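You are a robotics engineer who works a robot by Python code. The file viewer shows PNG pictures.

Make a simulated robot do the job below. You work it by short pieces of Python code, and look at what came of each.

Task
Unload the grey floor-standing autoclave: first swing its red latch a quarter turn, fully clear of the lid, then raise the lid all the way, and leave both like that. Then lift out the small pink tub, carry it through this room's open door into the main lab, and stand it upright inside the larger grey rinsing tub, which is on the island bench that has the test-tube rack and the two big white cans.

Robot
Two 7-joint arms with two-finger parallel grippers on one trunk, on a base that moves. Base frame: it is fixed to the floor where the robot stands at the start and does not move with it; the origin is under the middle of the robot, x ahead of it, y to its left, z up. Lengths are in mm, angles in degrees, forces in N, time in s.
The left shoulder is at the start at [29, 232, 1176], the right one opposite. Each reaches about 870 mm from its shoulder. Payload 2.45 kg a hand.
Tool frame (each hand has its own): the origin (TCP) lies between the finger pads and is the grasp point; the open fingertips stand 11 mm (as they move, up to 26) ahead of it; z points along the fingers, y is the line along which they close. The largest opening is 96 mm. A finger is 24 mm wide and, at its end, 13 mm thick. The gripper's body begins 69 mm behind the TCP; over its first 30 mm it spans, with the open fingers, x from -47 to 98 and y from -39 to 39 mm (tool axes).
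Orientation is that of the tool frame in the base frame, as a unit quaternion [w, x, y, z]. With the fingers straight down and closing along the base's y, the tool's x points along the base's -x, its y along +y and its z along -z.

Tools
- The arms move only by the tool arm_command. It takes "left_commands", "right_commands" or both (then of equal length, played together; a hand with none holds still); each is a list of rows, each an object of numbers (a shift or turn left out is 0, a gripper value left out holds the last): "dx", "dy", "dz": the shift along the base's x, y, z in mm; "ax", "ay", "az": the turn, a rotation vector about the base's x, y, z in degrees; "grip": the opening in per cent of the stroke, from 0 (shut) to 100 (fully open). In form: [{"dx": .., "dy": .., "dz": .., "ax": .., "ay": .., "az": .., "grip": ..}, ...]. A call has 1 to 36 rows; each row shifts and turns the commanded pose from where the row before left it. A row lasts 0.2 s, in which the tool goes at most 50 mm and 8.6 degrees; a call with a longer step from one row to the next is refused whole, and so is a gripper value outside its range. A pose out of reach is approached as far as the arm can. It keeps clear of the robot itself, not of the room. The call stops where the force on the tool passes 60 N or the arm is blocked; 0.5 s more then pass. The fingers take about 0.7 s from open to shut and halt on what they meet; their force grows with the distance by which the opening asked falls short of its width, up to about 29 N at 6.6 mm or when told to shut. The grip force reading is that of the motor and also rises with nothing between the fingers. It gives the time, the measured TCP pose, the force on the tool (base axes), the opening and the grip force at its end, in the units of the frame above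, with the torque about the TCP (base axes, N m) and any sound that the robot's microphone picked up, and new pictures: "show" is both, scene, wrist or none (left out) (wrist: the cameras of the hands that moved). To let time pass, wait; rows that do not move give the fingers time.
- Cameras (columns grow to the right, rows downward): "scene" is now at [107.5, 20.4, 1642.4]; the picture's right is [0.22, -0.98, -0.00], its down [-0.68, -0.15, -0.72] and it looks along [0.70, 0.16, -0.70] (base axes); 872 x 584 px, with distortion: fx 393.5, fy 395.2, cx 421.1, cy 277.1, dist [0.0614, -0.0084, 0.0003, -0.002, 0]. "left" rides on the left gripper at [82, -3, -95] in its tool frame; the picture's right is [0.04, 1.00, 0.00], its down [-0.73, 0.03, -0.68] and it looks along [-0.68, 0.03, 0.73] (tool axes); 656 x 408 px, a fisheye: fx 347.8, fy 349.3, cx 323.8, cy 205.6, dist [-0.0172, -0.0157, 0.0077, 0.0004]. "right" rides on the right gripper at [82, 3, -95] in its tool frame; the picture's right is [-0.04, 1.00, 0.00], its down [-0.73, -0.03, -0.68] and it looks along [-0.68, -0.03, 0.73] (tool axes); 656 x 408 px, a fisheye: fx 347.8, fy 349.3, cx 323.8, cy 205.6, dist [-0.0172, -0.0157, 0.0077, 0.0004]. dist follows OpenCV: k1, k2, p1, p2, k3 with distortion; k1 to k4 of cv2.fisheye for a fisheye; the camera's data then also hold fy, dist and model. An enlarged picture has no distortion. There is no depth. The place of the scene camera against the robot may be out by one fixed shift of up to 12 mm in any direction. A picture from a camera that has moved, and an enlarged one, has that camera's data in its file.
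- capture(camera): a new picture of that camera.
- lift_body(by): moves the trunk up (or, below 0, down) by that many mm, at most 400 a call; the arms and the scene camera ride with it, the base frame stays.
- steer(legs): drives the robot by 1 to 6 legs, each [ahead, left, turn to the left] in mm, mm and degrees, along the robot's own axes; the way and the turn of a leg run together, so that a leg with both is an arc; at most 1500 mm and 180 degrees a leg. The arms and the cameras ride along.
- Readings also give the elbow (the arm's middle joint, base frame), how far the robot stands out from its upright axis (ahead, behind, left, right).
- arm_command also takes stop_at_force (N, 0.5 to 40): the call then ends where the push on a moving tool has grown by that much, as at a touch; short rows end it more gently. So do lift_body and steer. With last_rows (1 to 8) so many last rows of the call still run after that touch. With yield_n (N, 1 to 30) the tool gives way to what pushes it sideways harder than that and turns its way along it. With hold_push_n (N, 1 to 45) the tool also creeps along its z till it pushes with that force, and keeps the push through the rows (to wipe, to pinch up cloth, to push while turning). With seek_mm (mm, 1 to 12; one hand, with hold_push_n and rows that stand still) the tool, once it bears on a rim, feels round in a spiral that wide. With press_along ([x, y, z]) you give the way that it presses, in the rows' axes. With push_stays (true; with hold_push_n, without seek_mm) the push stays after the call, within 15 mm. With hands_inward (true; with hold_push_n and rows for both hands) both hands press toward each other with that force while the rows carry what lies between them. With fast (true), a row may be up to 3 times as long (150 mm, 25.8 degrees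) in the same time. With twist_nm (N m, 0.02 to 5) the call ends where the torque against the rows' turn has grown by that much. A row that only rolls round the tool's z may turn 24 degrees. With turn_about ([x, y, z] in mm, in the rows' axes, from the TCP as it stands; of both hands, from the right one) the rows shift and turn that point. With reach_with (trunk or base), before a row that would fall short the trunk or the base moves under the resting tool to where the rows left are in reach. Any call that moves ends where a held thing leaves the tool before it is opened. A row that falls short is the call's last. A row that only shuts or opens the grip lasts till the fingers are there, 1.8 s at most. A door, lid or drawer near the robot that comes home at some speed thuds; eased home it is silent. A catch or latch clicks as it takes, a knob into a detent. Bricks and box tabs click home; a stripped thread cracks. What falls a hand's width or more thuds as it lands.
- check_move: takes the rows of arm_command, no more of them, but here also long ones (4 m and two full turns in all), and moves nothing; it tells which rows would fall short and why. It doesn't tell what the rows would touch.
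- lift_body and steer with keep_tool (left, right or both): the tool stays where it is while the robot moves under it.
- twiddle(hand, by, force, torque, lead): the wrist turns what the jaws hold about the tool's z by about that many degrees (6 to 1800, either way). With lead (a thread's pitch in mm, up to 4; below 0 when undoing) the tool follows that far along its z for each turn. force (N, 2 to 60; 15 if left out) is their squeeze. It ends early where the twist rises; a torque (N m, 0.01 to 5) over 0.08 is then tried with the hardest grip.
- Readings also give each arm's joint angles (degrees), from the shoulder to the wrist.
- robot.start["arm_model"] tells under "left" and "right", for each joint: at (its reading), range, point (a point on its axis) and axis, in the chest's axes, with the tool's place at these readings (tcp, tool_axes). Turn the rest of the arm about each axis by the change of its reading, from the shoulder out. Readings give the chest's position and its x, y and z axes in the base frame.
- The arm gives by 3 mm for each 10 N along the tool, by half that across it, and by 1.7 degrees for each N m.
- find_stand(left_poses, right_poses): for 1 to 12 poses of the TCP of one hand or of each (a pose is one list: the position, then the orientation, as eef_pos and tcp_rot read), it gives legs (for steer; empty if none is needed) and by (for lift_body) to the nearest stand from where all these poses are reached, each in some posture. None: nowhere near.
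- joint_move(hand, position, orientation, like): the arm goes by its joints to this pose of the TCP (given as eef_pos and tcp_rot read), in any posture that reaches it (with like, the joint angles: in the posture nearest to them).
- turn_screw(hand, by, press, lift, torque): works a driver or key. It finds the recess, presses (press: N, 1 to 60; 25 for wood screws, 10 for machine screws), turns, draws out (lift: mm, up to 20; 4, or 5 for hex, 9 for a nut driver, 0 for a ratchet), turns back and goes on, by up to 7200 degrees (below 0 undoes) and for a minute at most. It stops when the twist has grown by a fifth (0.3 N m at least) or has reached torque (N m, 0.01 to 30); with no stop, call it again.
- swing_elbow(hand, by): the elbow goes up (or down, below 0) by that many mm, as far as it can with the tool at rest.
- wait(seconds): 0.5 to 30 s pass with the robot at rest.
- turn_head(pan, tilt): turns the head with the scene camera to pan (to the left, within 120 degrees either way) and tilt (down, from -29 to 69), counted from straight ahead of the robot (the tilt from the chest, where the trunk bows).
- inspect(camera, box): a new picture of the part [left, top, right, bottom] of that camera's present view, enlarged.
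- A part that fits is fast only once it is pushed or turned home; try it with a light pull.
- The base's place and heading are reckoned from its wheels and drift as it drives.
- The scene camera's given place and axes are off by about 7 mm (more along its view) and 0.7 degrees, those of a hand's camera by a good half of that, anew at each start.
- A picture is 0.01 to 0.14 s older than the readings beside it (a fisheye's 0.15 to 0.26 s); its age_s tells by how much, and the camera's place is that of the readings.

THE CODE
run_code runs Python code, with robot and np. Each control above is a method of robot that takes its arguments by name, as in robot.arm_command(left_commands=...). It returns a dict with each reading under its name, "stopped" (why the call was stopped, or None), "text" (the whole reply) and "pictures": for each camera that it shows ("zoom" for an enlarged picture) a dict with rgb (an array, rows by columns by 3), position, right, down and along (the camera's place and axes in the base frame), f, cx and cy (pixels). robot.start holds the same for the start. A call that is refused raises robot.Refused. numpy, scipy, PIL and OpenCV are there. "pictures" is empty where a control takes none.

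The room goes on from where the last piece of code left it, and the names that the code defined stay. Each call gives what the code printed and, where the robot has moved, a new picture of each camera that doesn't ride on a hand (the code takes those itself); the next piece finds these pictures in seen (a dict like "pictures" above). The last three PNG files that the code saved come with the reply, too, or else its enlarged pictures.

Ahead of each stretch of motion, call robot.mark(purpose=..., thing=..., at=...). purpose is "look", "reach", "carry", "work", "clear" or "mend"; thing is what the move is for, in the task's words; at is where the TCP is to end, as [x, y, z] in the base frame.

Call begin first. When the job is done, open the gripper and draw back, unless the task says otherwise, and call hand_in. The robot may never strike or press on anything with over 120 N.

Request:
begin()

```text
The code runs in /workdir/runs/start0.
clock: 0.0
left_eef_pos: [477.3, 178.5, 1411.4]
left_tcp_rot: [0.0, 0.001, 1.0, 0.0]
left_force: [0.5, 0.2, 0.0]
left_moment: [-0.01, -0.03, 0.0]
left_width: 96.1
left_grip_force: 0.0
left_joint angles: [153.2, 11.0, -135.3, 46.2, -30.8, 115.0, -156.1]
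left_elbow: [215.7, 278.6, 1463.8]
right_eef_pos: [270.9, -160.3, 1387.1]
right_tcp_rot: [0.002, 0.001, 1.0, 0.001]
right_force: [0.1, 0.9, -0.9]
right_moment: [0.0, -0.05, 0.02]
right_width: 96.1
right_grip_force: 0.2
right_joint angles: [-7.6, 146.6, 63.1, 96.0, -25.3, 108.2, -122.7]
right_elbow: [92.8, -395.4, 1470.9]
trunk travel left (down, up): [-344.0, 223.0]
robot x, y, heading: [-4.1, -1.4, -0.1]
stands out: [529.0, 312.0, 356.0, 478.0]
chest position: [12.3, -0.3, 1176.4]
chest axes: [[0.9989, 0.0, -0.0475], [0.0, 1.0, 0.0004], [0.0475, -0.0004, 0.9989]]
head pan, tilt: [12.6, 44.0]
at 0 s; pictures: scene
```

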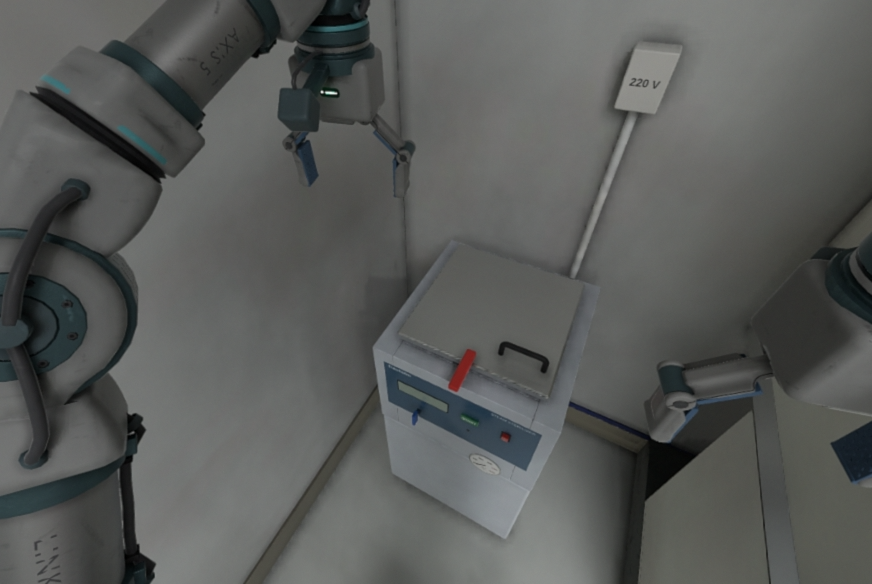

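```python
import numpy as np, cv2
from PIL import Image
s=robot.start
print(s.keys())
for k in s:
    if k not in('pictures','text'): print(k,s[k])
for c,p in s['pictures'].items(): print(c,{k:v for k,v in p.items() if k!='rgb'})
z=robot.inspect(camera='scene',box=[360,220,620,440])
print(z['text'])
for c in ['left','right']:
    r=robot.capture(camera=c)
    Image.fromarray(r['pictures'][c]['rgb']).save(c+'.png')
Image.fromarray(z['pictures']['zoom']['rgb']).save('z.png')
print({k:v for k,v in z['pictures']['zoom'].items() if k!='rgb'})
```

```text
dict_keys(['stopped', 'text', 'clock', 'left_eef_pos', 'left_tcp_rot', 'left_force', 'left_moment', 'left_width', 'left_grip_force', 'left_joint angles', 'left_elbow', 'right_eef_pos', 'right_tcp_rot', 'right_force', 'right_moment', 'right_width', 'right_grip_force', 'right_joint angles', 'right_elbow', 'trunk travel left (down, up)', 'robot x, y, heading', 'stands out', 'chest position', 'chest axes', 'head pan, tilt', 'pictures', 'arm_model'])
stopped None
clock 0.0
left_eef_pos [477.3, 178.5, 1411.4]
left_tcp_rot [0.0, 0.001, 1.0, 0.0]
left_force [0.5, 0.2, 0.0]
left_moment [-0.01, -0.03, 0.0]
left_width 96.1
left_grip_force 0.0
left_joint angles [153.2, 11.0, -135.3, 46.2, -30.8, 115.0, -156.1]
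left_elbow [215.7, 278.6, 1463.8]
right_eef_pos [270.9, -160.3, 1387.1]
right_tcp_rot [0.002, 0.001, 1.0, 0.001]
right_force [0.1, 0.9, -0.9]
right_moment [0.0, -0.05, 0.02]
right_width 96.1
right_grip_force 0.2
right_joint angles [-7.6, 146.6, 63.1, 96.0, -25.3, 108.2, -122.7]
right_elbow [92.8, -395.4, 1470.9]
trunk travel left (down, up) [-344.0, 223.0]
robot x, y, heading [-4.1, -1.4, -0.1]
stands out [529.0, 312.0, 356.0, 478.0]
chest position [12.3, -0.3, 1176.4]
chest axes [[0.9989, 0.0, -0.0475], [0.0, 1.0, 0.0004], [0.0475, -0.0004, 0.9989]]
head pan, tilt [12.6, 44.0]
arm_model {'left': {'at': [153.19, 10.96, -135.25, 46.16, -30.82, 115.04, -156.1], 'range': [[-66.0, 170.0], [-23.0, 147.0], [-147.0, 147.0], [2.0, 144.0], [-164.0, 164.0], [-115.0, 115.0], [-172.0, 172.0]], 'point': [[16.4, 161.9, 1.1], [16.4, 232.9, 1.0], [61.8, 252.5, 91.4], [188.6, 277.2, 296.2], [265.4, 258.8, 366.7], [439.0, 179.8, 466.8], [441.8, 179.8, 411.9]], 'axis': [[0.0, -1.0, 0.0004], [-0.8939, 0.0002, 0.4483], [-0.4402, -0.1905, -0.8775], [0.5687, 0.6971, -0.4366], [-0.806, 0.3666, -0.4647], [0.4045, 0.9143, 0.0197], [-0.0503, 0.0007, 0.9987]], 'slides': [False, False, False, False, False, False, False], 'tcp': [449.4, 179.7, 260.5], 'tool_axes': [[-0.9987, -0.0002, -0.0503], [-0.0002, 1.0, -0.0008], [0.0503, -0.0007, -0.9987]]}, 'right': {'at': [-7.62, 146.56, 63.08, 96.03, -25.27, 108.17, -122.75], 'range': [[-66.0, 170.0], [-23.0, 147.0], [-147.0, 147.0], [2.0, 144.0], [-164.0, 164.0], [-115.0, 115.0], [-172.0, 172.0]], 'point': [[16.4, -160.9, 1.2], [16.4, -231.9, 1.2], [27.6, -288.6, 86.4], [69.1, -398.3, 298.3], [124.6, -331.7, 359.1], [232.0, -159.8, 432.1], [234.8, -159.7, 377.2]], 'axis': [[0.0, -1.0, 0.0004], [-0.9916, 0.0001, 0.1296], [0.1081, -0.5508, 0.8276], [-0.8517,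 0.378, 0.3628], [0.4985, 0.7979, 0.3389], [-0.8391, 0.5423, -0.0424], [0.0514, 0.0013, -0.9987]], 'slides': [False, False, False, False, False, False, False], 'tcp': [242.6, -159.5, 225.8], 'tool_axes': [[-0.9987, 0.0016, -0.0514], [0.0015, 1.0, 0.0014], [0.0514, 0.0013, -0.9987]]}}
scene {'position': array([ 107.5,   20.4, 1642.4]), 'right': array([ 0.2185, -0.9758, -0.0011]), 'down': array([-0.6794, -0.1514, -0.718 ]), 'along': array([ 0.7004,  0.1576, -0.6961]), 'f': 393.5, 'cx': 421.1, 'cy': 277.1, 'fy': 395.2, 'dist': array([ 0.0614, -0.0084,  0.0003, -0.002 ,  0.    ]), 'model': 'radial', 'age_s': 0.121}
right {'position': array([ 188.3, -157.9, 1481.7]), 'right': array([4.230e-02, 9.991e-01, 9.000e-04]), 'down': array([ 0.7326, -0.0316,  0.6799]), 'along': array([ 0.6792, -0.0281, -0.7333]), 'f': 347.8, 'cx': 323.8, 'cy': 205.6, 'fy': 349.3, 'dist': array([-0.0172, -0.0157,  0.0077,  0.0004]), 'model': 'fisheye', 'age_s': 0.165}
left {'position': array([ 395.9,  175. , 1505.8]), 'right': array([-3.850e-02,  9.993e-01, -4.000e-04]), 'down': array([0.7337, 0.0285, 0.6789]), 'along': array([ 0.6785,  0.0257, -0.7342]), 'f': 347.8, 'cx': 323.8, 'cy': 205.6, 'fy': 349.3, 'dist': array([-0.0172, -0.0157,  0.0077,  0.0004]), 'model': 'fisheye', 'age_s': 0.224}
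2.69 times; it has an f, cx and cy of its own
{'position': array([ 107.5,   20.4, 1642.4]), 'right': array([ 0.2185, -0.9758, -0.0011]), 'down': array([-0.6794, -0.1514, -0.718 ]), 'along': array([ 0.7004,  0.1576, -0.6961]), 'f': 1057.6, 'cx': 253.8, 'cy': 152.4, 'age_s': 0.121}
at 0 s; pictures: left.png, right.png, z.png
```

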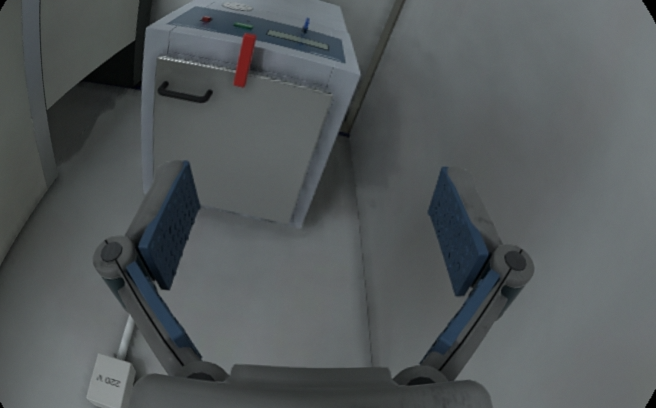

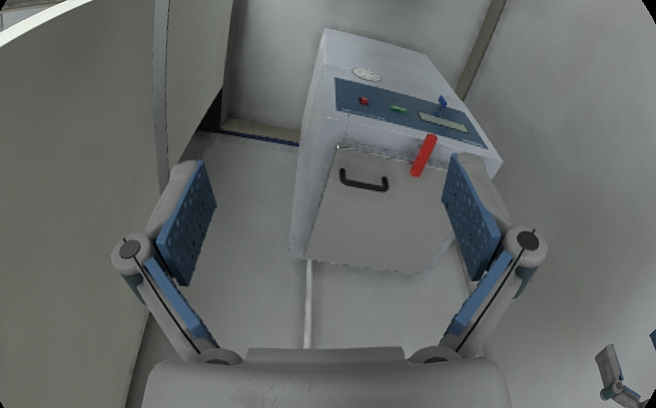

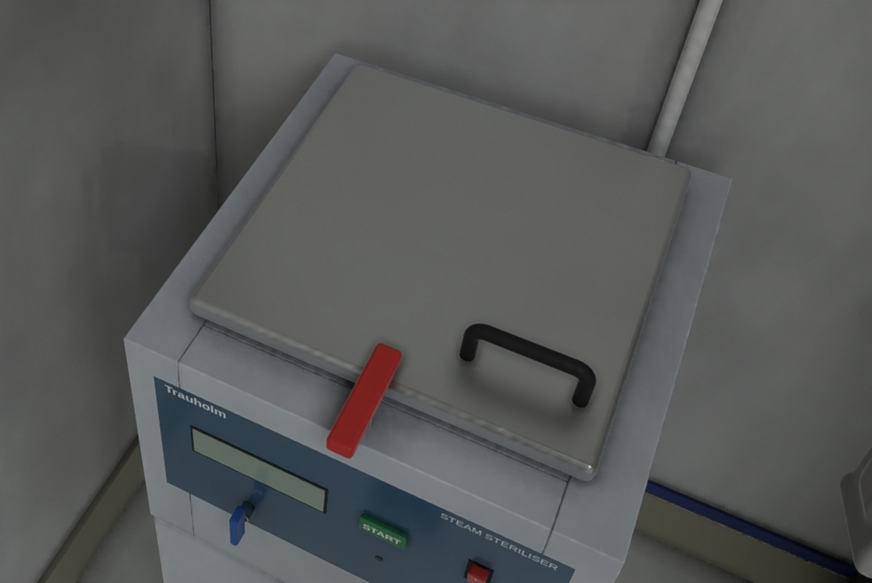

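```python
from scipy.spatial.transform import Rotation as Rot
np.set_printoptions(precision=1,suppress=True)
def ray(p,u,v):
    fx=p['f'];fy=p.get('fy',fx)
    K=np.array([[fx,0,p['cx']],[0,fy,p['cy']],[0,0,1.]])
    pt=np.array([[[u,v]]],float)
    m=p.get('model')
    if m=='fisheye': q=cv2.fisheye.undistortPoints(pt,K,np.array(p['dist'],float))[0,0]
    elif m=='radial': q=cv2.undistortPoints(pt,K,np.array(p['dist'],float))[0,0]
    else: q=np.array([(u-p['cx'])/fx,(v-p['cy'])/fy])
    d=q[0]*np.array(p['right'])+q[1]*np.array(p['down'])+np.array(p['along'])
    return np.array(p['position'],float),d/np.linalg.norm(d)
def proj(p,X):
    X=np.array(X,float)-p['position']
    c=np.array([X@p['right'],X@p['down'],X@p['along']])
    fx=p['f'];fy=p.get('fy',fx)
    K=np.array([[fx,0,p['cx']],[0,fy,p['cy']],[0,0,1.]])
    m=p.get('model')
    if m=='fisheye': return cv2.fisheye.projectPoints(c.reshape(1,1,3),np.zeros(3),np.zeros(3),K,np.array(p['dist'],float))[0][0,0]
    d=np.array(p['dist'],float) if m=='radial' else np.zeros(5)
    return cv2.projectPoints(c.reshape(1,1,3),np.zeros(3),np.zeros(3),K,d)[0][0,0]
def tri(*obs):
    A=np.zeros((3,3));b=np.zeros(3);R=[]
    for p,u,v in obs:
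        o,d=ray(p,u,v);M=np.eye(3)-np.outer(d,d);A+=M;b+=M@o;R.append((o,M))
    X=np.linalg.solve(A,b)
    return X,np.array([np.linalg.norm(M@(X-o)) for o,M in R])
def onz(p,u,v,z):
    o,d=ray(p,u,v);return o+d*(z-o[2])/d[2]
def zoom(cam,box,name=None):
    p=robot.inspect(camera=cam,box=[int(b) for b in box])['pictures']['zoom']
    if name: Image.fromarray(p['rgb']).save(name+'.png')
    return p
def cap(cam,name=None):
    p=robot.capture(camera=cam)['pictures'][cam]
    if name: Image.fromarray(p['rgb']).save(name+'.png')
    return p
def Rq(q): return Rot.from_quat([q[1],q[2],q[3],q[0]])
def qR(R):
    q=R.as_quat();return [float(q[3]),float(q[0]),float(q[1]),float(q[2])]
S0=s['pictures']['scene'];L0=s['pictures']['left'];R0=s['pictures']['right']
zs=zoom('scene',[430,325,570,415],'zs')
zl=zoom('left',[145,25,275,110],'zl')
zr=zoom('right',[325,122,455,205],'zr')
```

```text
at 0 s; pictures: zs.png, zl.png, zr.png
```

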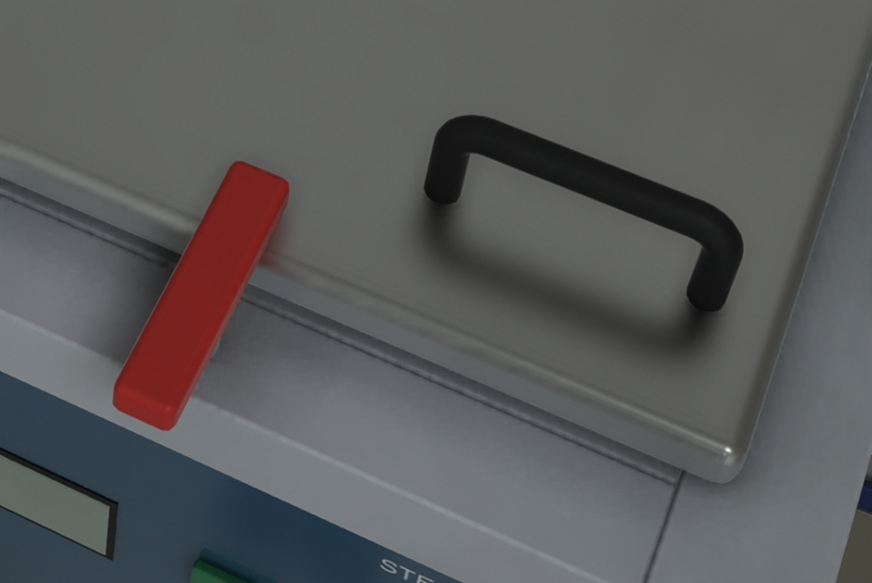

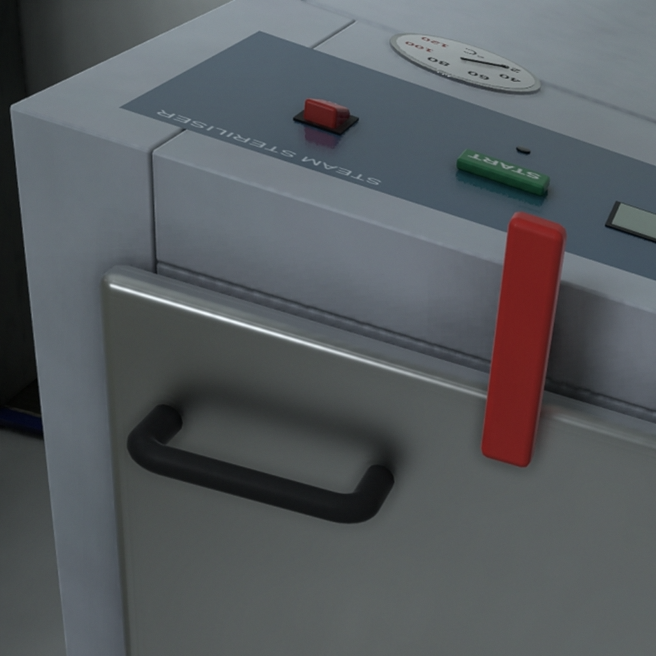

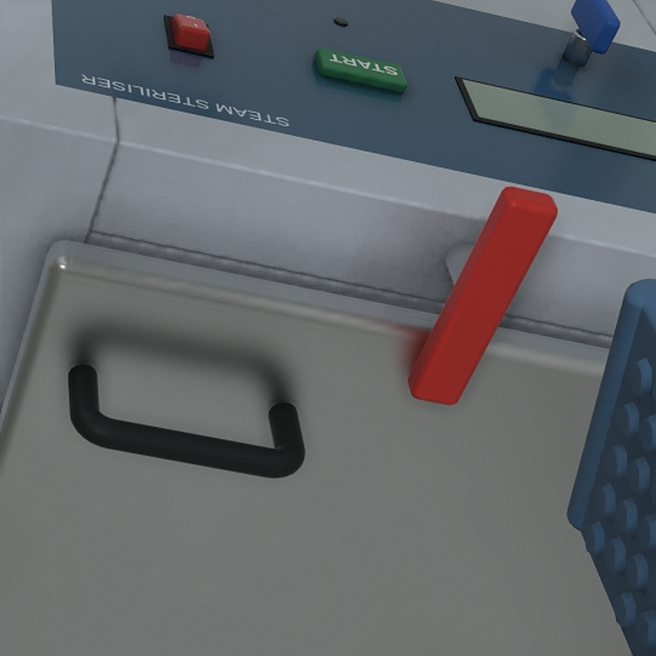

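```python
pts={
'latch far left top':[(zs,237,163),(zl,529,465),(zr,457,403)],
'latch far right top':[(zs,288,181),(zl,484,459),(zr,413,397)],
'latch near left top':[(zs,116,389),(zl,566,233),(zr,557,209)],
'latch near right top':[(zs,171,411),(zl,513,224),(zr,507,200)],
'handle foot left':[(zs,442,191),(zl,380,478),(zr,283,413)],
'handle foot right':[(zs,706,297),(zl,167,418),(zr,82,376)],
'handle corner left':[(zs,459,133),(zl,361,508),(zr,286,461)],
'handle corner right':[(zs,720,232),(zl,144,450),(zr,91,425)],
'lid front right':[(zs,733,457),(zl,109,283),(zr,60,264)],
'seam':[(zs,683,473),(zl,156,270),(zr,88,241)],
}
for k,o in pts.items(): print(k,*tri(*o))
for k,o in {'lid BL':[(S0,460,246),(L0,291,220)],'lid BR':[(S0,583,283),(R0,305,259)],'lid FL':[(S0,399,334),(L0,331,94)],
 'body FL':[(S0,373,347),(L0,360,73),(R0,503,162)],'body FR bottom':[(S0,506,539),(R0,325,28)],'body FL bottom':[(S0,392,472),(R0,424,54)],'body BR':[(S0,600,287),(R0,289,257)],'body BL':[(S0,452,240),(L0,302,228)],'220 bl':[(S0,615,108),(L0,122,408)]}.items(): print(k,*tri(*o))
```

```text
latch far left top [659.6  34.1 890.4] [2.5 2.4 1.4]
latch far right top [657.   13.9 889.1] [2.8 3.6 1.5]
latch near left top [559.4  61.6 887.3] [2.5 1.8 1.4]
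latch near right top [556.1  40.7 886. ] [2.8 3.3 1. ]
handle foot left [674.6 -42.4 875.5] [2.6 3.2 1.4]
handle foot right [ 649.  -137.8  875.5] [2.5 3.1 1.9]
handle corner left [677.1 -44.1 907.1] [1.7 1.7 0.6]
handle corner right [ 649.9 -134.9  911.8] [1.3 2.6 2. ]
lid front right [ 590.6 -147.6  870. ] [3.3 3.6 2.5]
seam [ 590.7 -134.1  852. ] [2.6 2.6 2.2]
lid BL [1050.6  111.2  860.9] [3.2 3.2]
lid BR [ 952.4 -242.8  874.9] [0.9 0.9]
lid FL [683.1 202.8 866.6] [3.4 3.4]
body FL [639.5 256.7 857.5] [3.6 1.8 2.3]
body FR bottom [ 504.2 -166.2  158.2] [2.8 2.8]
body FL bottom [648.3 256.4  48. ] [0.2 0.2]
body BR [ 958.6 -290.1  862.7] [1.9 1.9]
body BL [1086.9  140.7  852.4] [1.6 1.6]
220 bl [ 898.3 -139.3 1391.9] [39.1 39.1]
at 0 s; pictures: none, as the robot has not moved
```

```python
yaw=np.radians(-15.0)
U=np.array([np.cos(yaw),np.sin(yaw),0]);V=np.array([-np.sin(yaw),np.cos(yaw),0]);Z=np.array([0,0,1.])
def uv(X): return np.array([X@U,X@V,X[2]])
def W(u,v,z): return u*U+v*V+z*Z
for k,o in pts.items(): print(k,uv(tri(*o)[0]))
for k,o in {'lid BL':[(S0,460,246),(L0,291,220)],'lid BR':[(S0,583,283),(R0,305,259)],'lid FL':[(S0,399,334),(L0,331,94)],
 'body FL':[(S0,373,347),(L0,360,73),(R0,503,162)],'body BR':[(S0,600,287),(R0,289,257)],'body BL':[(S0,452,240),(L0,302,228)]}.items(): print(k,uv(tri(*o)[0]))
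for px in [(268,583),(380,410),(565,421),(635,455),(624,580),(506,539),(392,472)]:
    X=onz(S0,*px,0);print(px,X,uv(X))
for px in [(228,118),(298,130),(238,5),(492,2),(456,95),(325,28),(424,54)]:
    X=onz(R0,*px,0);print('R',px,X,uv(X))
a=zoom('right',[405,128,445,182],'a')
b=zoom('scene',[440,220,610,310],'b')
c=zoom('scene',[560,150,872,584],'c')
```

```text
latch far left top [628.3 203.6 890.4]
latch far right top [631.  183.5 889.1]
latch near left top [524.4 204.3 887.3]
latch near right top [526.6 183.2 886. ]
handle foot left [662.6 133.7 875.5]
handle foot right [662.5  34.9 875.5]
handle corner left [665.4 132.6 907.1]
handle corner right [662.7  37.9 911.8]
lid front right [608.7  10.3 870. ]
seam [605.3  23.3 852. ]
lid BL [986.  379.3 860.9]
lid BR [982.8  11.9 874.9]
lid FL [607.4 372.7 866.6]
body FL [551.3 413.5 857.5]
body BR [1001.   -32.1  862.7]
body BL [1013.4  417.2  852.4]
(268, 583) [259.3 566.1   0. ] [103.9 613.9   0. ]
(380, 410) [899.6 385.5  -0. ] [769.2 605.2  -0. ]
(565, 421) [1029.  -408.4    0. ] [1099.7 -128.1    0. ]
(635, 455) [ 948.8 -672.8    0. ] [1090.6 -404.3    0. ]
(624, 580) [ 522.  -567.3    0. ] [ 651.1 -412.9    0. ]
(506, 539) [ 543.4 -186.6    0. ] [573.2 -39.6   0. ]
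(392, 472) [664.7 263.5   0. ] [573.9 426.6   0. ]
R (228, 118) [ 957.  -659.9    0. ] [1095.2 -389.7    0. ]
R (298, 130) [1051.3 -320.     0. ] [1098.3  -37.     0. ]
R (238, 5) [ 407.  -525.1    0. ] [ 529.  -401.8    0. ]
R (492, 2) [380.5 574.1   0. ] [219. 653.   0.]
R (456, 95) [864.6 452.9   0. ] [718.  661.3   0. ]
R (325, 28) [ 545.1 -166.6    0. ] [569.6 -19.9   0. ]
R (424, 54) [663.5 270.2   0. ] [570.9 432.7   0. ]
at 0 s; pictures: a.png, b.png, c.png
```

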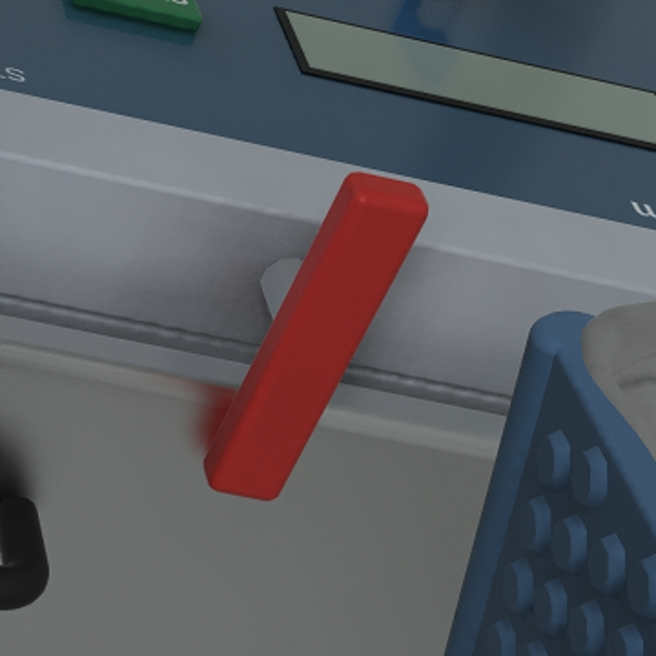

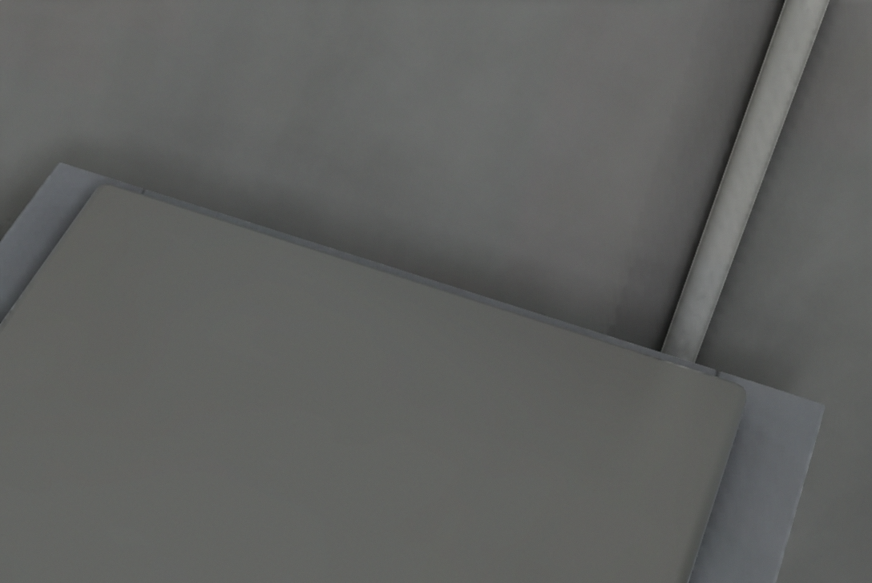

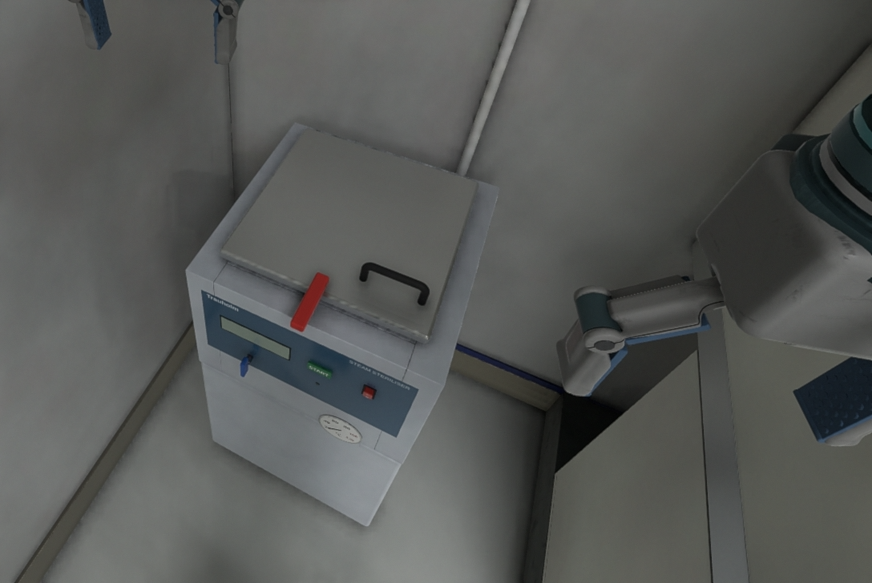

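```python
def onv(p,u,v,v0):
    o,d=ray(p,u,v);return uv(o+d*(v0-o@V)/(d@V))
def onu(p,u,v,u0):
    o,d=ray(p,u,v);return uv(o+d*(u0-o@U)/(d@U))
for v0 in(-400,-350,-300):
  print(v0)
  for px in [(0,47),(60,20),(110,0),(222,88),(234,0),(170,165),(160,0),(160,150)]:
    print('R',px,onv(R0,*px,v0))
  for px in [(645,499),(642,583),(752,410),(766,583),(790,583),(832,240),(871,200)]:
    print('S',px,onv(S0,*px,v0))
print(uv(tri((S0,645,499),(R0,222,88),(L0,136,40))[0]),tri((S0,645,499),(R0,222,88),(L0,136,40))[1])
print('post',uv(onz(a,262,283,852)),uv(onz(a,290,259,852)))
a1=zoom('right',[0,0,250,250],'a')
b=zoom('right',[0,0,110,90],'b')
c=zoom('left',[0,0,200,300],'c')
```

```text
-400
R (0, 47) [ 308.  -400.  1240.4]
R (60, 20) [ 315.3 -400.  1134.6]
R (110, 0) [ 319.6 -400.  1011.6]
R (222, 88) [ 868.4 -400.   142.1]
R (234, 0) [ 488.5 -400.   103.7]
R (170, 165) [ 816.4 -400.   763.9]
R (160, 0) [ 360.3 -400.   818.5]
R (160, 150) [ 724.9 -400.   823.9]
S (645, 499) [ 850.2 -400.   173.3]
S (642, 583) [ 599.  -400.   206.8]
S (752, 410) [ 841.5 -400.   792.2]
S (766, 583) [ 499.1 -400.   783.9]
S (790, 583) [ 488.7 -400.   845. ]
S (832, 240) [1089.1 -400.  1099.1]
S (871, 200) [1087.  -400.  1196.7]
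-350
R (0, 47) [ 293.6 -350.  1281.1]
R (60, 20) [ 299.7 -350.  1193.2]
R (110, 0) [ 303.2 -350.  1090.9]
R (222, 88) [ 759.4 -350.   368.2]
R (234, 0) [ 443.6 -350.   336.3]
R (170, 165) [ 716.2 -350.   885.1]
R (160, 0) [ 337.1 -350.   930.5]
R (160, 150) [ 640.1 -350.   934.9]
S (645, 499) [ 766.2 -350.   337.5]
S (642, 583) [ 543.1 -350.   367.2]
S (752, 410) [ 758.5 -350.   887.2]
S (766, 583) [ 454.3 -350.   879.8]
S (790, 583) [ 445.1 -350.   934.1]
S (832, 240) [ 978.4 -350.  1159.8]
S (871, 200) [ 976.5 -350.  1246.5]
-300
R (0, 47) [ 279.2 -300.  1321.8]
R (60, 20) [ 284.  -300.  1251.8]
R (110, 0) [ 286.9 -300.  1170.3]
R (222, 88) [ 650.5 -300.   594.3]
R (234, 0) [ 398.8 -300.   568.9]
R (170, 165) [ 616.  -300.  1006.2]
R (160, 0) [ 313.9 -300.  1042.4]
R (160, 150) [ 555.4 -300.  1046. ]
S (645, 499) [ 682.2 -300.   501.6]
S (642, 583) [ 487.2 -300.   527.6]
S (752, 410) [ 675.5 -300.   982.2]
S (766, 583) [ 409.6 -300.   975.7]
S (790, 583) [ 401.5 -300.  1023.2]
S (832, 240) [ 867.7 -300.  1220.5]
S (871, 200) [ 866.1 -300.  1296.3]
[ 847.8 -394.   179.3] [4.1 3.4 2.4]
post [578.8 187.4 852. ] [569.  192.2 852. ]
at 0 s; pictures: a.png, b.png, c.png
```

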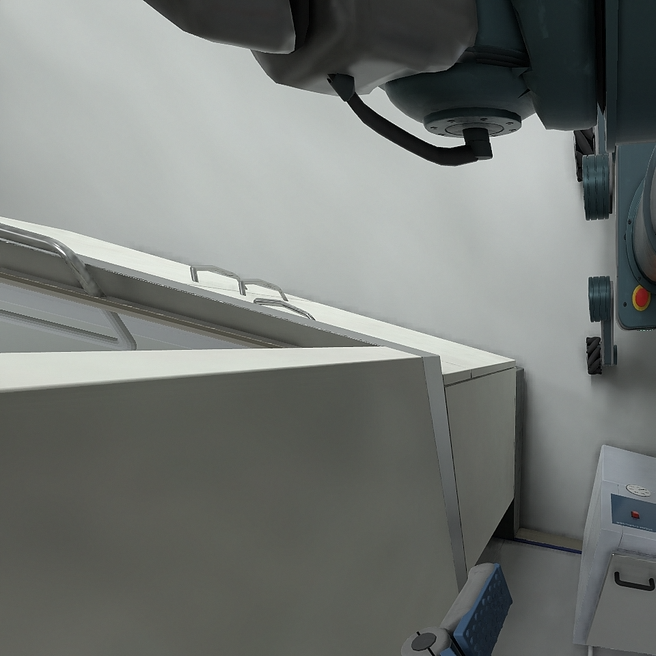

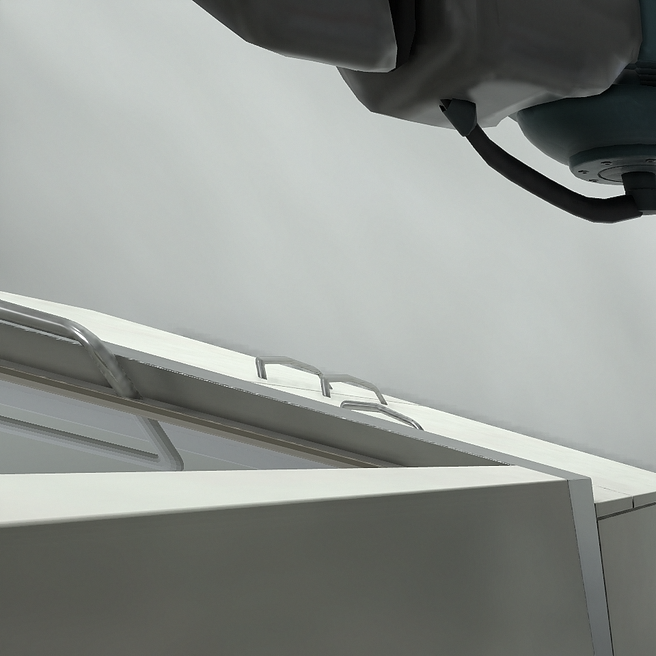

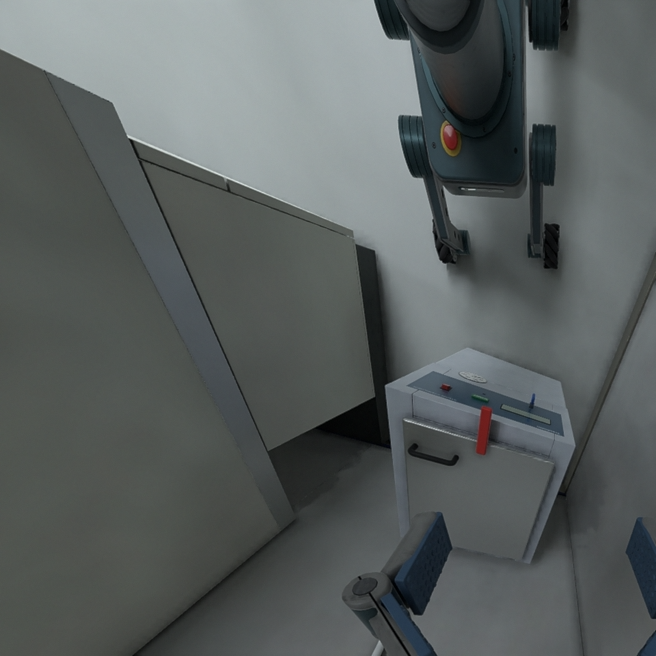

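```python
AM=s['arm_model']
def fk(hand,q):
    m=AM[hand];R=np.eye(3);t=np.zeros(3);P=[]
    for i in range(7):
        p=np.array(m['point'][i]);ax=np.array(m['axis'][i]);ax=ax/np.linalg.norm(ax)
        P.append(R@p+t)
        Ri=Rot.from_rotvec(ax*np.radians(q[i]-m['at'][i])).as_matrix()
        t=t+R@(p-Ri@p);R=R@Ri
    return R@np.array(m['tcp'])+t,R@np.array(m['tool_axes']).T,np.array(P)
def chest(r): return np.array(r['chest position']),np.array(r['chest axes']).T
cp,cR=chest(s)
for h in('left','right'):
    t,R,P=fk(h,s[h+'_joint angles']);print(cp+cR@t,(cR@R).round(2),cp+P@cR.T)
    t,R,P=fk(h,[0]*7);print('zero',t,R,P)
    t,R,P=fk(h,[0,0,0,90,0,0,0]);print('90',t,R,P)
def tool(zd,yd):
    zd=np.array(zd,float);zd/=np.linalg.norm(zd);yd=np.array(yd,float);yd-=zd*(yd@zd);yd/=np.linalg.norm(yd)
    return Rot.from_matrix(np.c_[np.cross(yd,zd),yd,zd])
d=W(578,193,885)-s['left_eef_pos']
r=robot.check_move(left_commands=[dict(dx=d[0],dy=d[1],dz=d[2],az=-15)]);print(r)
print(robot.find_stand(left_poses=[list(W(578,193,885))+qR(tool(-Z,V)),list(W(1030,250,1110))+qR(tool(U,V)),list(W(795,250,780))+qR(tool(-Z,V))]))
print(robot.find_stand(right_poses=[list(W(1035,85,1182))+qR(tool(-Z,U))]))
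for px in[(615,108),(655,113),(682,47),(637,43)]: print(onu(S0,*px,1060))
print(onu(S0,575,275,1095))
for px in[(447,263),(552,268),(490,195)]: print(onz(c,*px,60))
```

```text
[ 473.7  179.6 1415.2] [[-1. -0.  0.]
 [-0.  1. -0.]
 [-0. -0. -1.]] [[  28.7  161.6 1176.8]
 [  28.7  232.6 1176.7]
 [  78.4  252.2 1264.9]
 [ 214.7  277.  1463.4]
 [ 294.8  258.7 1530.1]
 [ 473.1  179.7 1621.8]
 [ 473.3  179.7 1566.8]]
zero [  18.8  232.6 -865.5] [[-1. -0.  0.]
 [-0.  1. -0.]
 [-0. -0. -1.]] [[  16.4  161.9    1.1]
 [  16.4  232.9    1.1]
 [  16.6  232.8 -101.9]
 [  47.7  232.8 -342. ]
 [  17.6  232.7 -443.5]
 [  18.3  232.7 -658.9]
 [  18.4  232.6 -713.9]]
90 [ 571.2  232.7 -370.9] [[ 0.  0.  1.]
 [-0.  1. -0.]
 [-1. -0.  0.]] [[  16.4  161.9    1.1]
 [  16.4  232.9    1.1]
 [  16.6  232.8 -101.9]
 [  47.7  232.8 -342. ]
 [ 149.2  232.7 -372.1]
 [ 364.6  232.8 -371.5]
 [ 419.6  232.7 -371.4]]
[ 265.3 -159.8 1390.6] [[-1.  0.  0.]
 [ 0.  1.  0.]
 [-0.  0. -1.]] [[  28.7 -161.2 1176.8]
 [  28.7 -232.2 1176.7]
 [  44.  -288.9 1261.3]
 [  95.4 -398.5 1471.1]
 [ 153.7 -331.9 1529.2]
 [ 264.3 -160.  1597.2]
 [ 264.6 -159.9 1542.2]]
zero [  19.1 -232.2 -865.5] [[-1.  0.  0.]
 [ 0.  1. -0.]
 [-0. -0. -1.]] [[  16.4 -160.9    1.2]
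 [  16.4 -231.9    1.2]
 [  16.8 -231.9 -101.8]
 [  47.9 -232.1 -341.9]
 [  17.8 -232.1 -443.4]
 [  18.4 -232.2 -658.9]
 [  18.6 -232.2 -713.9]]
90 [ 571.4 -232.1 -370.8] [[ 0. -0.  1.]
 [-0.  1.  0.]
 [-1. -0.  0.]] [[  16.4 -160.9    1.2]
 [  16.4 -231.9    1.2]
 [  16.8 -231.9 -101.8]
 [  47.9 -232.1 -341.9]
 [ 149.4 -232.1 -372.1]
 [ 364.9 -232.1 -371.4]
 [ 419.8 -232.1 -371.3]]
{'stopped': None, 'text': 'every row is in reach', 'every row is in reach': '', 'pictures': {}}
{'stopped': None, 'text': 'legs: [[300.0, -75.0, 0.0]]\nby: -100.0', 'legs': [[300.0, -75.0, 0.0]], 'by': -100.0, 'pictures': {}}
{'stopped': None, 'text': 'legs: [[300.0, -150.0, 0.0], [0.0, 0.0, 90.0]]\nby: 100.0', 'legs': [[300.0, -150.0, 0.0], [0.0, 0.0, 90.0]], 'by': 100.0, 'pictures': {}}
[1060.    82.2 1302.1]
[1060.     5.7 1304.3]
[1060.     7.5 1421.7]
[1060.    83.6 1421.3]
[1095.    36.6  799.7]
[ 277.  -209.8   60. ]
[274.5 190.4  60. ]
[114.9 -28.8  60. ]
at 0 s; pictures: scene
```

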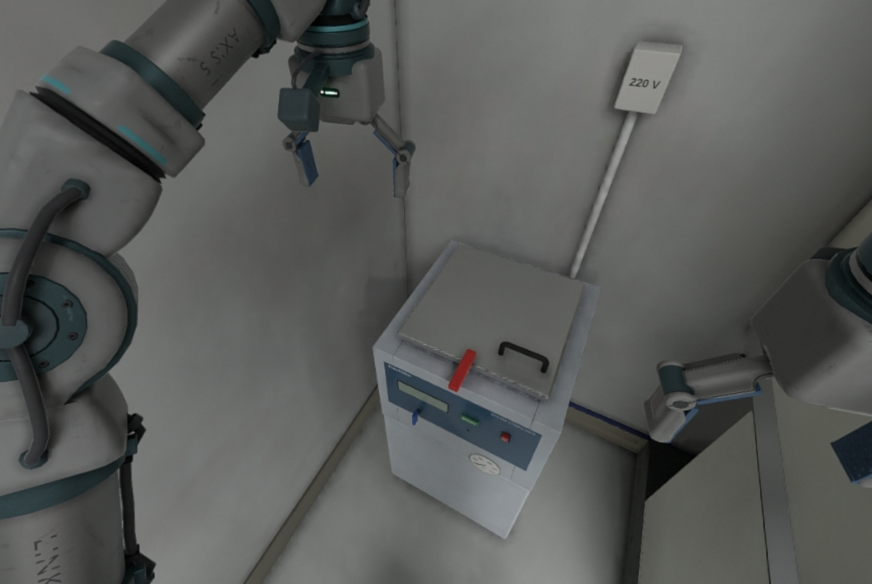

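```python
from scipy.optimize import least_squares
def ik(hand,pos,R,cp,cR,q0,w=0.02):
    m=AM[hand];lo,hi=np.array(m['range']).T
    pl=cR.T@(np.array(pos)-cp);Rl=cR.T@R.as_matrix()
    q0=np.clip(np.array(q0,float),lo+.1,hi-.1)
    def f(q):
        t,Rr,P=fk(hand,q)
        return np.r_[t-pl,300*Rot.from_matrix(Rr@Rl.T).as_rotvec(),w*(q-q0)]
    r=least_squares(f,q0,bounds=(lo,hi),max_nfev=40)
    e=np.linalg.norm(r.fun[:6]);P=cp+fk(hand,r.x)[2]@cR.T
    return r.x,e,P,np.minimum(r.x-lo,hi-r.x).min()
Rz15=Rot.from_euler('z',-15,degrees=True).as_matrix()
cp1=W(190+16,130,1176);cR1=Rz15@cR
rng=np.random.default_rng(0)
def enum(hand,pos,R,cp,cR,n=20):
    lo,hi=np.array(AM[hand]['range']).T;out=[]
    for i in range(n):
        q,e,P,mg=ik(hand,pos,R,cp,cR,lo+(hi-lo)*(0.15+0.7*rng.random(7)))
        if e<1: out.append((mg,q,uv(P[3])))
    for o in sorted(out,key=lambda o:o[2][2]): print('  ',round(o[0]),o[1].round(),o[2].round())
import time;t0=time.time()
print('latch');enum('left',W(578,193,882),tool(-Z,V),cp1,cR1)
def hR(phi,sg):
    p=np.radians(phi);zd=U*np.cos(p)-Z*np.sin(p);return tool(zd,np.cross(zd,sg*V))
print('handle x->-V');enum('right',W(663,85,910),hR(40,-1),cp1,cR1)
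print('handle x->+V');enum('right',W(663,85,910),hR(40,1),cp1,cR1)
print(time.time()-t0)
```

```text
latch
   0 [  51.   22.  -58.  116.   58. -115.   75.] [476. 470. 969.]
   0 [  51.   22.  -58.  116.   58. -115.   75.] [476. 470. 969.]
   0 [  51.   22.  -58.  116.   58. -115.   75.] [476. 470. 969.]
   0 [  51.   22.  -58.  116.   58. -115.   75.] [476. 470. 969.]
   6 [  57.   25.  -65.  116. -117.  109. -102.] [491. 485. 998.]
   9 [  60.   27.  -69.  116.   65. -106.   80.] [ 497.  491. 1011.]
   25 [  78.   30.  -89.  116. -104.   90.  -94.] [ 525.  507. 1096.]
   26 [  78.   30.  -90.  116. -104.   89.  -94.] [ 526.  507. 1100.]
   28 [ 101.   25. -115.  116.  -92.   67.  -91.] [ 543.  484. 1213.]
   28 [ 102.   25. -116.  116.   89.  -66.   89.] [ 543.  482. 1218.]
   28 [ 104.   24. -118.  116.   89.  -65.   89.] [ 543.  478. 1225.]
handle x->-V
   6 [ 14.  -1. -36. 124. 158.  92. 118.] [314. -76. 845.]
   20 [ 18.   4. -40. 124. -19. -94. -55.] [ 337. -106.  851.]
   6 [  4. -17. -26. 124. -31. -83. -79.] [259.  13. 854.]
   5 [  4. -18. -26. 124. -31. -82. -80.] [258.  16. 854.]
   3 [  3. -20. -25. 124. 148.  81.  98.] [252.  26. 858.]
   18 [ 26.  12. -49. 124. -12. -97. -43.] [ 377. -152.  873.]
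   16 [ 48.  24. -70. 124.   3. -99. -17.] [ 460. -218.  955.]
   16 [ 48.  25. -71. 124.   4. -99. -17.] [ 461. -218.  957.]
   16 [ 49.  25. -72. 124.   4. -99. -16.] [ 465. -220.  962.]
   20 [ 74.  27. -97. 124.  19. -94.   8.] [ 525. -231. 1074.]
handle x->+V
   18 [ 11.  -5. -33. 124. -25. -90. 114.] [299. -55. 844.]
   10 [ 10.  -7. -32. 124. 154.  89. -68.] [294. -46. 844.]
   20 [ 13.  -2. -36. 124. -23. -91. 118.] [312. -73. 845.]
   20 [ 20.   6. -42. 124. -18. -95. 128.] [ 345. -116.  855.]
   0 [  1. -23. -23. 124. 147.  79. -85.] [244.  43. 865.]
   0 [  1. -23. -23. 124. -33. -79.  95.] [244.  43. 865.]
   0 [  1. -23. -23. 124. -33. -79.  95.] [244.  43. 865.]
   0 [  1. -23. -23. 124. -33. -79.  95.] [244.  43. 865.]
   0 [  1. -23. -23. 124. -33. -79.  95.] [244.  43. 865.]
   16 [ 34.  18. -57. 124.  -6. -99. 148.] [ 413. -185.  901.]
   15 [  42.   22.  -65.  124.   -0. -100.  157.] [ 442. -207.  932.]
   14 [  43.   23.  -66.  124.    0. -100.  158.] [ 445. -209.  935.]
   2 [ 55.  26. -78. 124.   8. -99. 170.] [ 481. -227.  987.]
   0 [ 57.  27. -80. 124.   9. -98. 172.] [ 486. -229.  995.]
   6 [  82.   26. -105.  124. -158.   92.   15.] [ 538. -225. 1110.]
   9 [  87.   24. -110.  124. -155.   90.   20.] [ 544. -217. 1134.]
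   11 [  91.   23. -114.  124. -153.   88.   24.] [ 549. -209. 1157.]
   11 [  92.   22. -115.  124. -153.   88.   25.] [ 550. -207. 1160.]
   14 [ 100.   19. -123.  124. -150.   83.   32.] [ 556. -187. 1201.]
2.316955327987671
at 0 s; pictures: none, as the robot has not moved
```

```python
HU,HZ=985,860
def lidpt(r,h,v,th):
    t=np.radians(th);return W(HU-r*np.cos(t)+h*np.sin(t),v,HZ+r*np.sin(t)+h*np.cos(t))
def sim(hand,poses,q,cp,cR,every=1):
    for i,(p,R) in enumerate(poses):
        q,e,P,mg=ik(hand,p,R,cp,cR,q)
        if i%every==0 or i==len(poses)-1: print('  ',uv(p).round(),q.round(),'e',round(e,1),'mg',round(mg),'elb',uv(P[3]).round())
    return q
def interp(p0,R0_,p1,R1_,n):
    rv=(R1_*R0_.inv()).as_rotvec()
    return [(np.array(p0)+(np.array(p1)-np.array(p0))*k/n,Rot.from_rotvec(rv*k/n)*R0_) for k in range(1,n+1)]
for dz in(0,100):
    cp1=W(190+16,130,1176+dz)
    print('dz',dz,'right')
    sim('right',[(lidpt(322,50,85,th),hR(55+th*0.4,-1)) for th in range(0,56,5)],[60,25,-85,115,10,-95,0],cp1,cR1,3)
    print('left')
    p0=cp1+cR1@np.array(AM['left']['tcp'])
    P=interp(p0,tool(-Z,V),W(578,193,882),tool(-Z,V),10)+interp(W(578,193,882),tool(-Z,V),W(578,193,882),tool(-Z,-U),5)
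    P+=interp(W(578,193,882),tool(-Z,-U),W(600,330,1050),hR(60,-1),5)+interp(W(600,330,1050),hR(60,-1),W(790,300,1090),hR(0,-1),5)+interp(W(790,300,1090),hR(0,-1),W(1020,300,1140),hR(0,-1),5)
    sim('left',P,s['left_joint angles'],cp1,cR1,2)
```

```text
dz 0 right
   [663.  85. 910.] [ 64.  26. -77. 120.  31. -99.  -8.] e 0.0 mg 16 elb [ 507. -227. 1027.]
   [687.  85. 992.] [  72.   23.  -68.  114.   47. -105.  -14.] e 0.0 mg 10 elb [ 532. -212. 1071.]
   [ 731.   85. 1064.] [  80.   19.  -61.   99.   58. -108.  -23.] e 0.0 mg 7 elb [ 552. -186. 1121.]
   [ 793.   85. 1123.] [  90.   11.  -59.   75.   63. -109.  -36.] e 0.0 mg 6 elb [ 565. -144. 1176.]
   [ 841.   85. 1152.] [  98.    3.  -60.   48.   63. -106.  -50.] e 0.0 mg 9 elb [ 564.  -91. 1223.]
left
   [ 658.  298. 1362.] [ 156.   16. -136.   65.  -30.  104. -150.] e 0.0 mg 11 elb [ 390.  437. 1468.]
   [ 640.  275. 1255.] [ 157.   20. -137.   89.  -32.   85. -141.] e 0.0 mg 10 elb [ 384.  463. 1464.]
   [ 623.  251. 1148.] [ 153.   20. -140.  105.  -36.   68. -133.] e 0.0 mg 7 elb [ 403.  460. 1453.]
   [ 605.  228. 1042.] [ 146.   14. -143.  114.  -42.   50. -125.] e 0.0 mg 4 elb [ 441.  427. 1435.]
   [587. 205. 935.] [ 136.    5. -147.  117.  -52.   34. -112.] e 0.0 mg 0 elb [ 490.  375. 1393.]
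   [578. 193. 882.] [ 128.    2. -147.  116.  -64.   31.  -83.] e 0.0 mg 0 elb [ 518.  360. 1353.]
   [578. 193. 882.] [ 128.    2. -147.  116.  -64.   31.  -47.] e 0.0 mg 0 elb [ 518.  360. 1353.]
   [578. 193. 882.] [ 128.    2. -147.  116.  -64.   31.  -11.] e 0.0 mg 0 elb [ 518.  360. 1353.]
   [587. 248. 949.] [ 139.   14. -147.  129.  -86.   35.    4.] e 0.0 mg 0 elb [ 474.  431. 1402.]
   [ 596.  303. 1016.] [ 149.   30. -147.  138.  -99.   44.    7.] e 0.0 mg 0 elb [ 414.  521. 1415.]
   [ 638.  324. 1058.] [ 148.   40. -144.  140. -122.   54.   16.] e 0.0 mg 3 elb [ 399.  568. 1389.]
   [ 714.  312. 1074.] [ 134.   38. -141.  135. -156.   68.   32.] e 0.0 mg 6 elb [ 450.  557. 1347.]
   [ 790.  300. 1090.] [ 130.   17. -147.  121. -164.   81.   52.] e 46.6 mg 0 elb [ 501.  447. 1361.]
   [ 882.  300. 1110.] [ 127.   16. -147.  101. -164.   64.   47.] e 42.2 mg 0 elb [ 512.  440. 1346.]
   [ 974.  300. 1130.] [ 120.   12. -147.   76. -164.   47.   45.] e 32.4 mg 0 elb [ 535.  415. 1313.]
   [1020.  300. 1140.] [ 115.    8. -147.   60. -164.   38.   44.] e 24.6 mg 0 elb [ 548.  396. 1283.]
dz 100 right
   [663.  85. 910.] [ 57.  26. -85. 112.  21. -87.  -6.] e 0.0 mg 28 elb [ 484. -227. 1090.]
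   [687.  85. 992.] [ 65.  25. -77. 111.  38. -94. -12.] e 0.0 mg 21 elb [ 511. -222. 1132.]
   [ 731.   85. 1064.] [ 73.  22. -69. 101.  52. -98. -21.] e 0.0 mg 17 elb [ 537. -202. 1176.]
   [ 793.   85. 1123.] [  81.   15.  -65.   80.   60. -100.  -33.] e 0.0 mg 15 elb [ 558. -163. 1224.]
   [ 841.   85. 1152.] [ 88.   7. -64.  58.  62. -99. -45.] e 0.0 mg 16 elb [ 566. -117. 1262.]
left
   [ 658.  298. 1452.] [ 156.   17. -136.   67.  -30.  102. -149.] e 0.0 mg 11 elb [ 389.  442. 1567.]
   [ 640.  275. 1325.] [ 156.   21. -138.   93.  -33.   80. -139.] e 0.0 mg 9 elb [ 389.  468. 1559.]
   [ 623.  251. 1198.] [ 150.   19. -142.  109.  -39.   60. -131.] e 0.0 mg 5 elb [ 421.  456. 1542.]
   [ 605.  228. 1072.] [ 139.   10. -147.  115.  -48.   40. -120.] e 0.0 mg 0 elb [ 475.  408. 1507.]
   [587. 205. 945.] [ 120.    5. -147.  113.  -74.   33.  -96.] e 0.0 mg 0 elb [ 538.  378. 1414.]
   [578. 193. 882.] [ 110.    3. -147.  108.  -86.   32.  -69.] e 0.0 mg 0 elb [ 558.  366. 1355.]
   [578. 193. 882.] [ 110.    3. -147.  108.  -86.   32.  -33.] e 0.0 mg 0 elb [ 558.  366. 1355.]
   [578. 193. 882.] [ 110.    3. -147.  108.  -86.   32.    3.] e 0.0 mg 0 elb [ 558.  366. 1355.]
   [587. 248. 949.] [ 120.   15. -147.  124. -111.   38.   21.] e 0.0 mg 0 elb [ 532.  434. 1409.]
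   [ 596.  303. 1016.] [ 129.   30. -147.  136. -124.   49.   24.] e 0.0 mg 0 elb [ 484.  520. 1436.]
   [ 638.  324. 1058.] [ 127.   39. -145.  139. -144.   61.   28.] e 0.0 mg 2 elb [ 464.  566. 1415.]
   [ 714.  312. 1074.] [ 122.   28. -147.  131. -164.   73.   45.] e 19.4 mg 0 elb [ 506.  507. 1409.]
   [ 790.  300. 1090.] [ 116.   11. -147.  114. -164.   88.   55.] e 72.5 mg 0 elb [ 544.  412. 1390.]
   [ 882.  300. 1110.] [ 115.   11. -147.   95. -164.   70.   50.] e 67.1 mg 0 elb [ 546.  412. 1383.]
   [ 974.  300. 1130.] [ 109.    8. -147.   70. -164.   52.   46.] e 55.8 mg 0 elb [ 557.  393. 1351.]
   [1020.  300. 1140.] [ 104.    5. -147.   52. -164.   40.   45.] e 46.7 mg 0 elb [ 564.  374. 1317.]
at 0 s; pictures: none, as the robot has not moved
```

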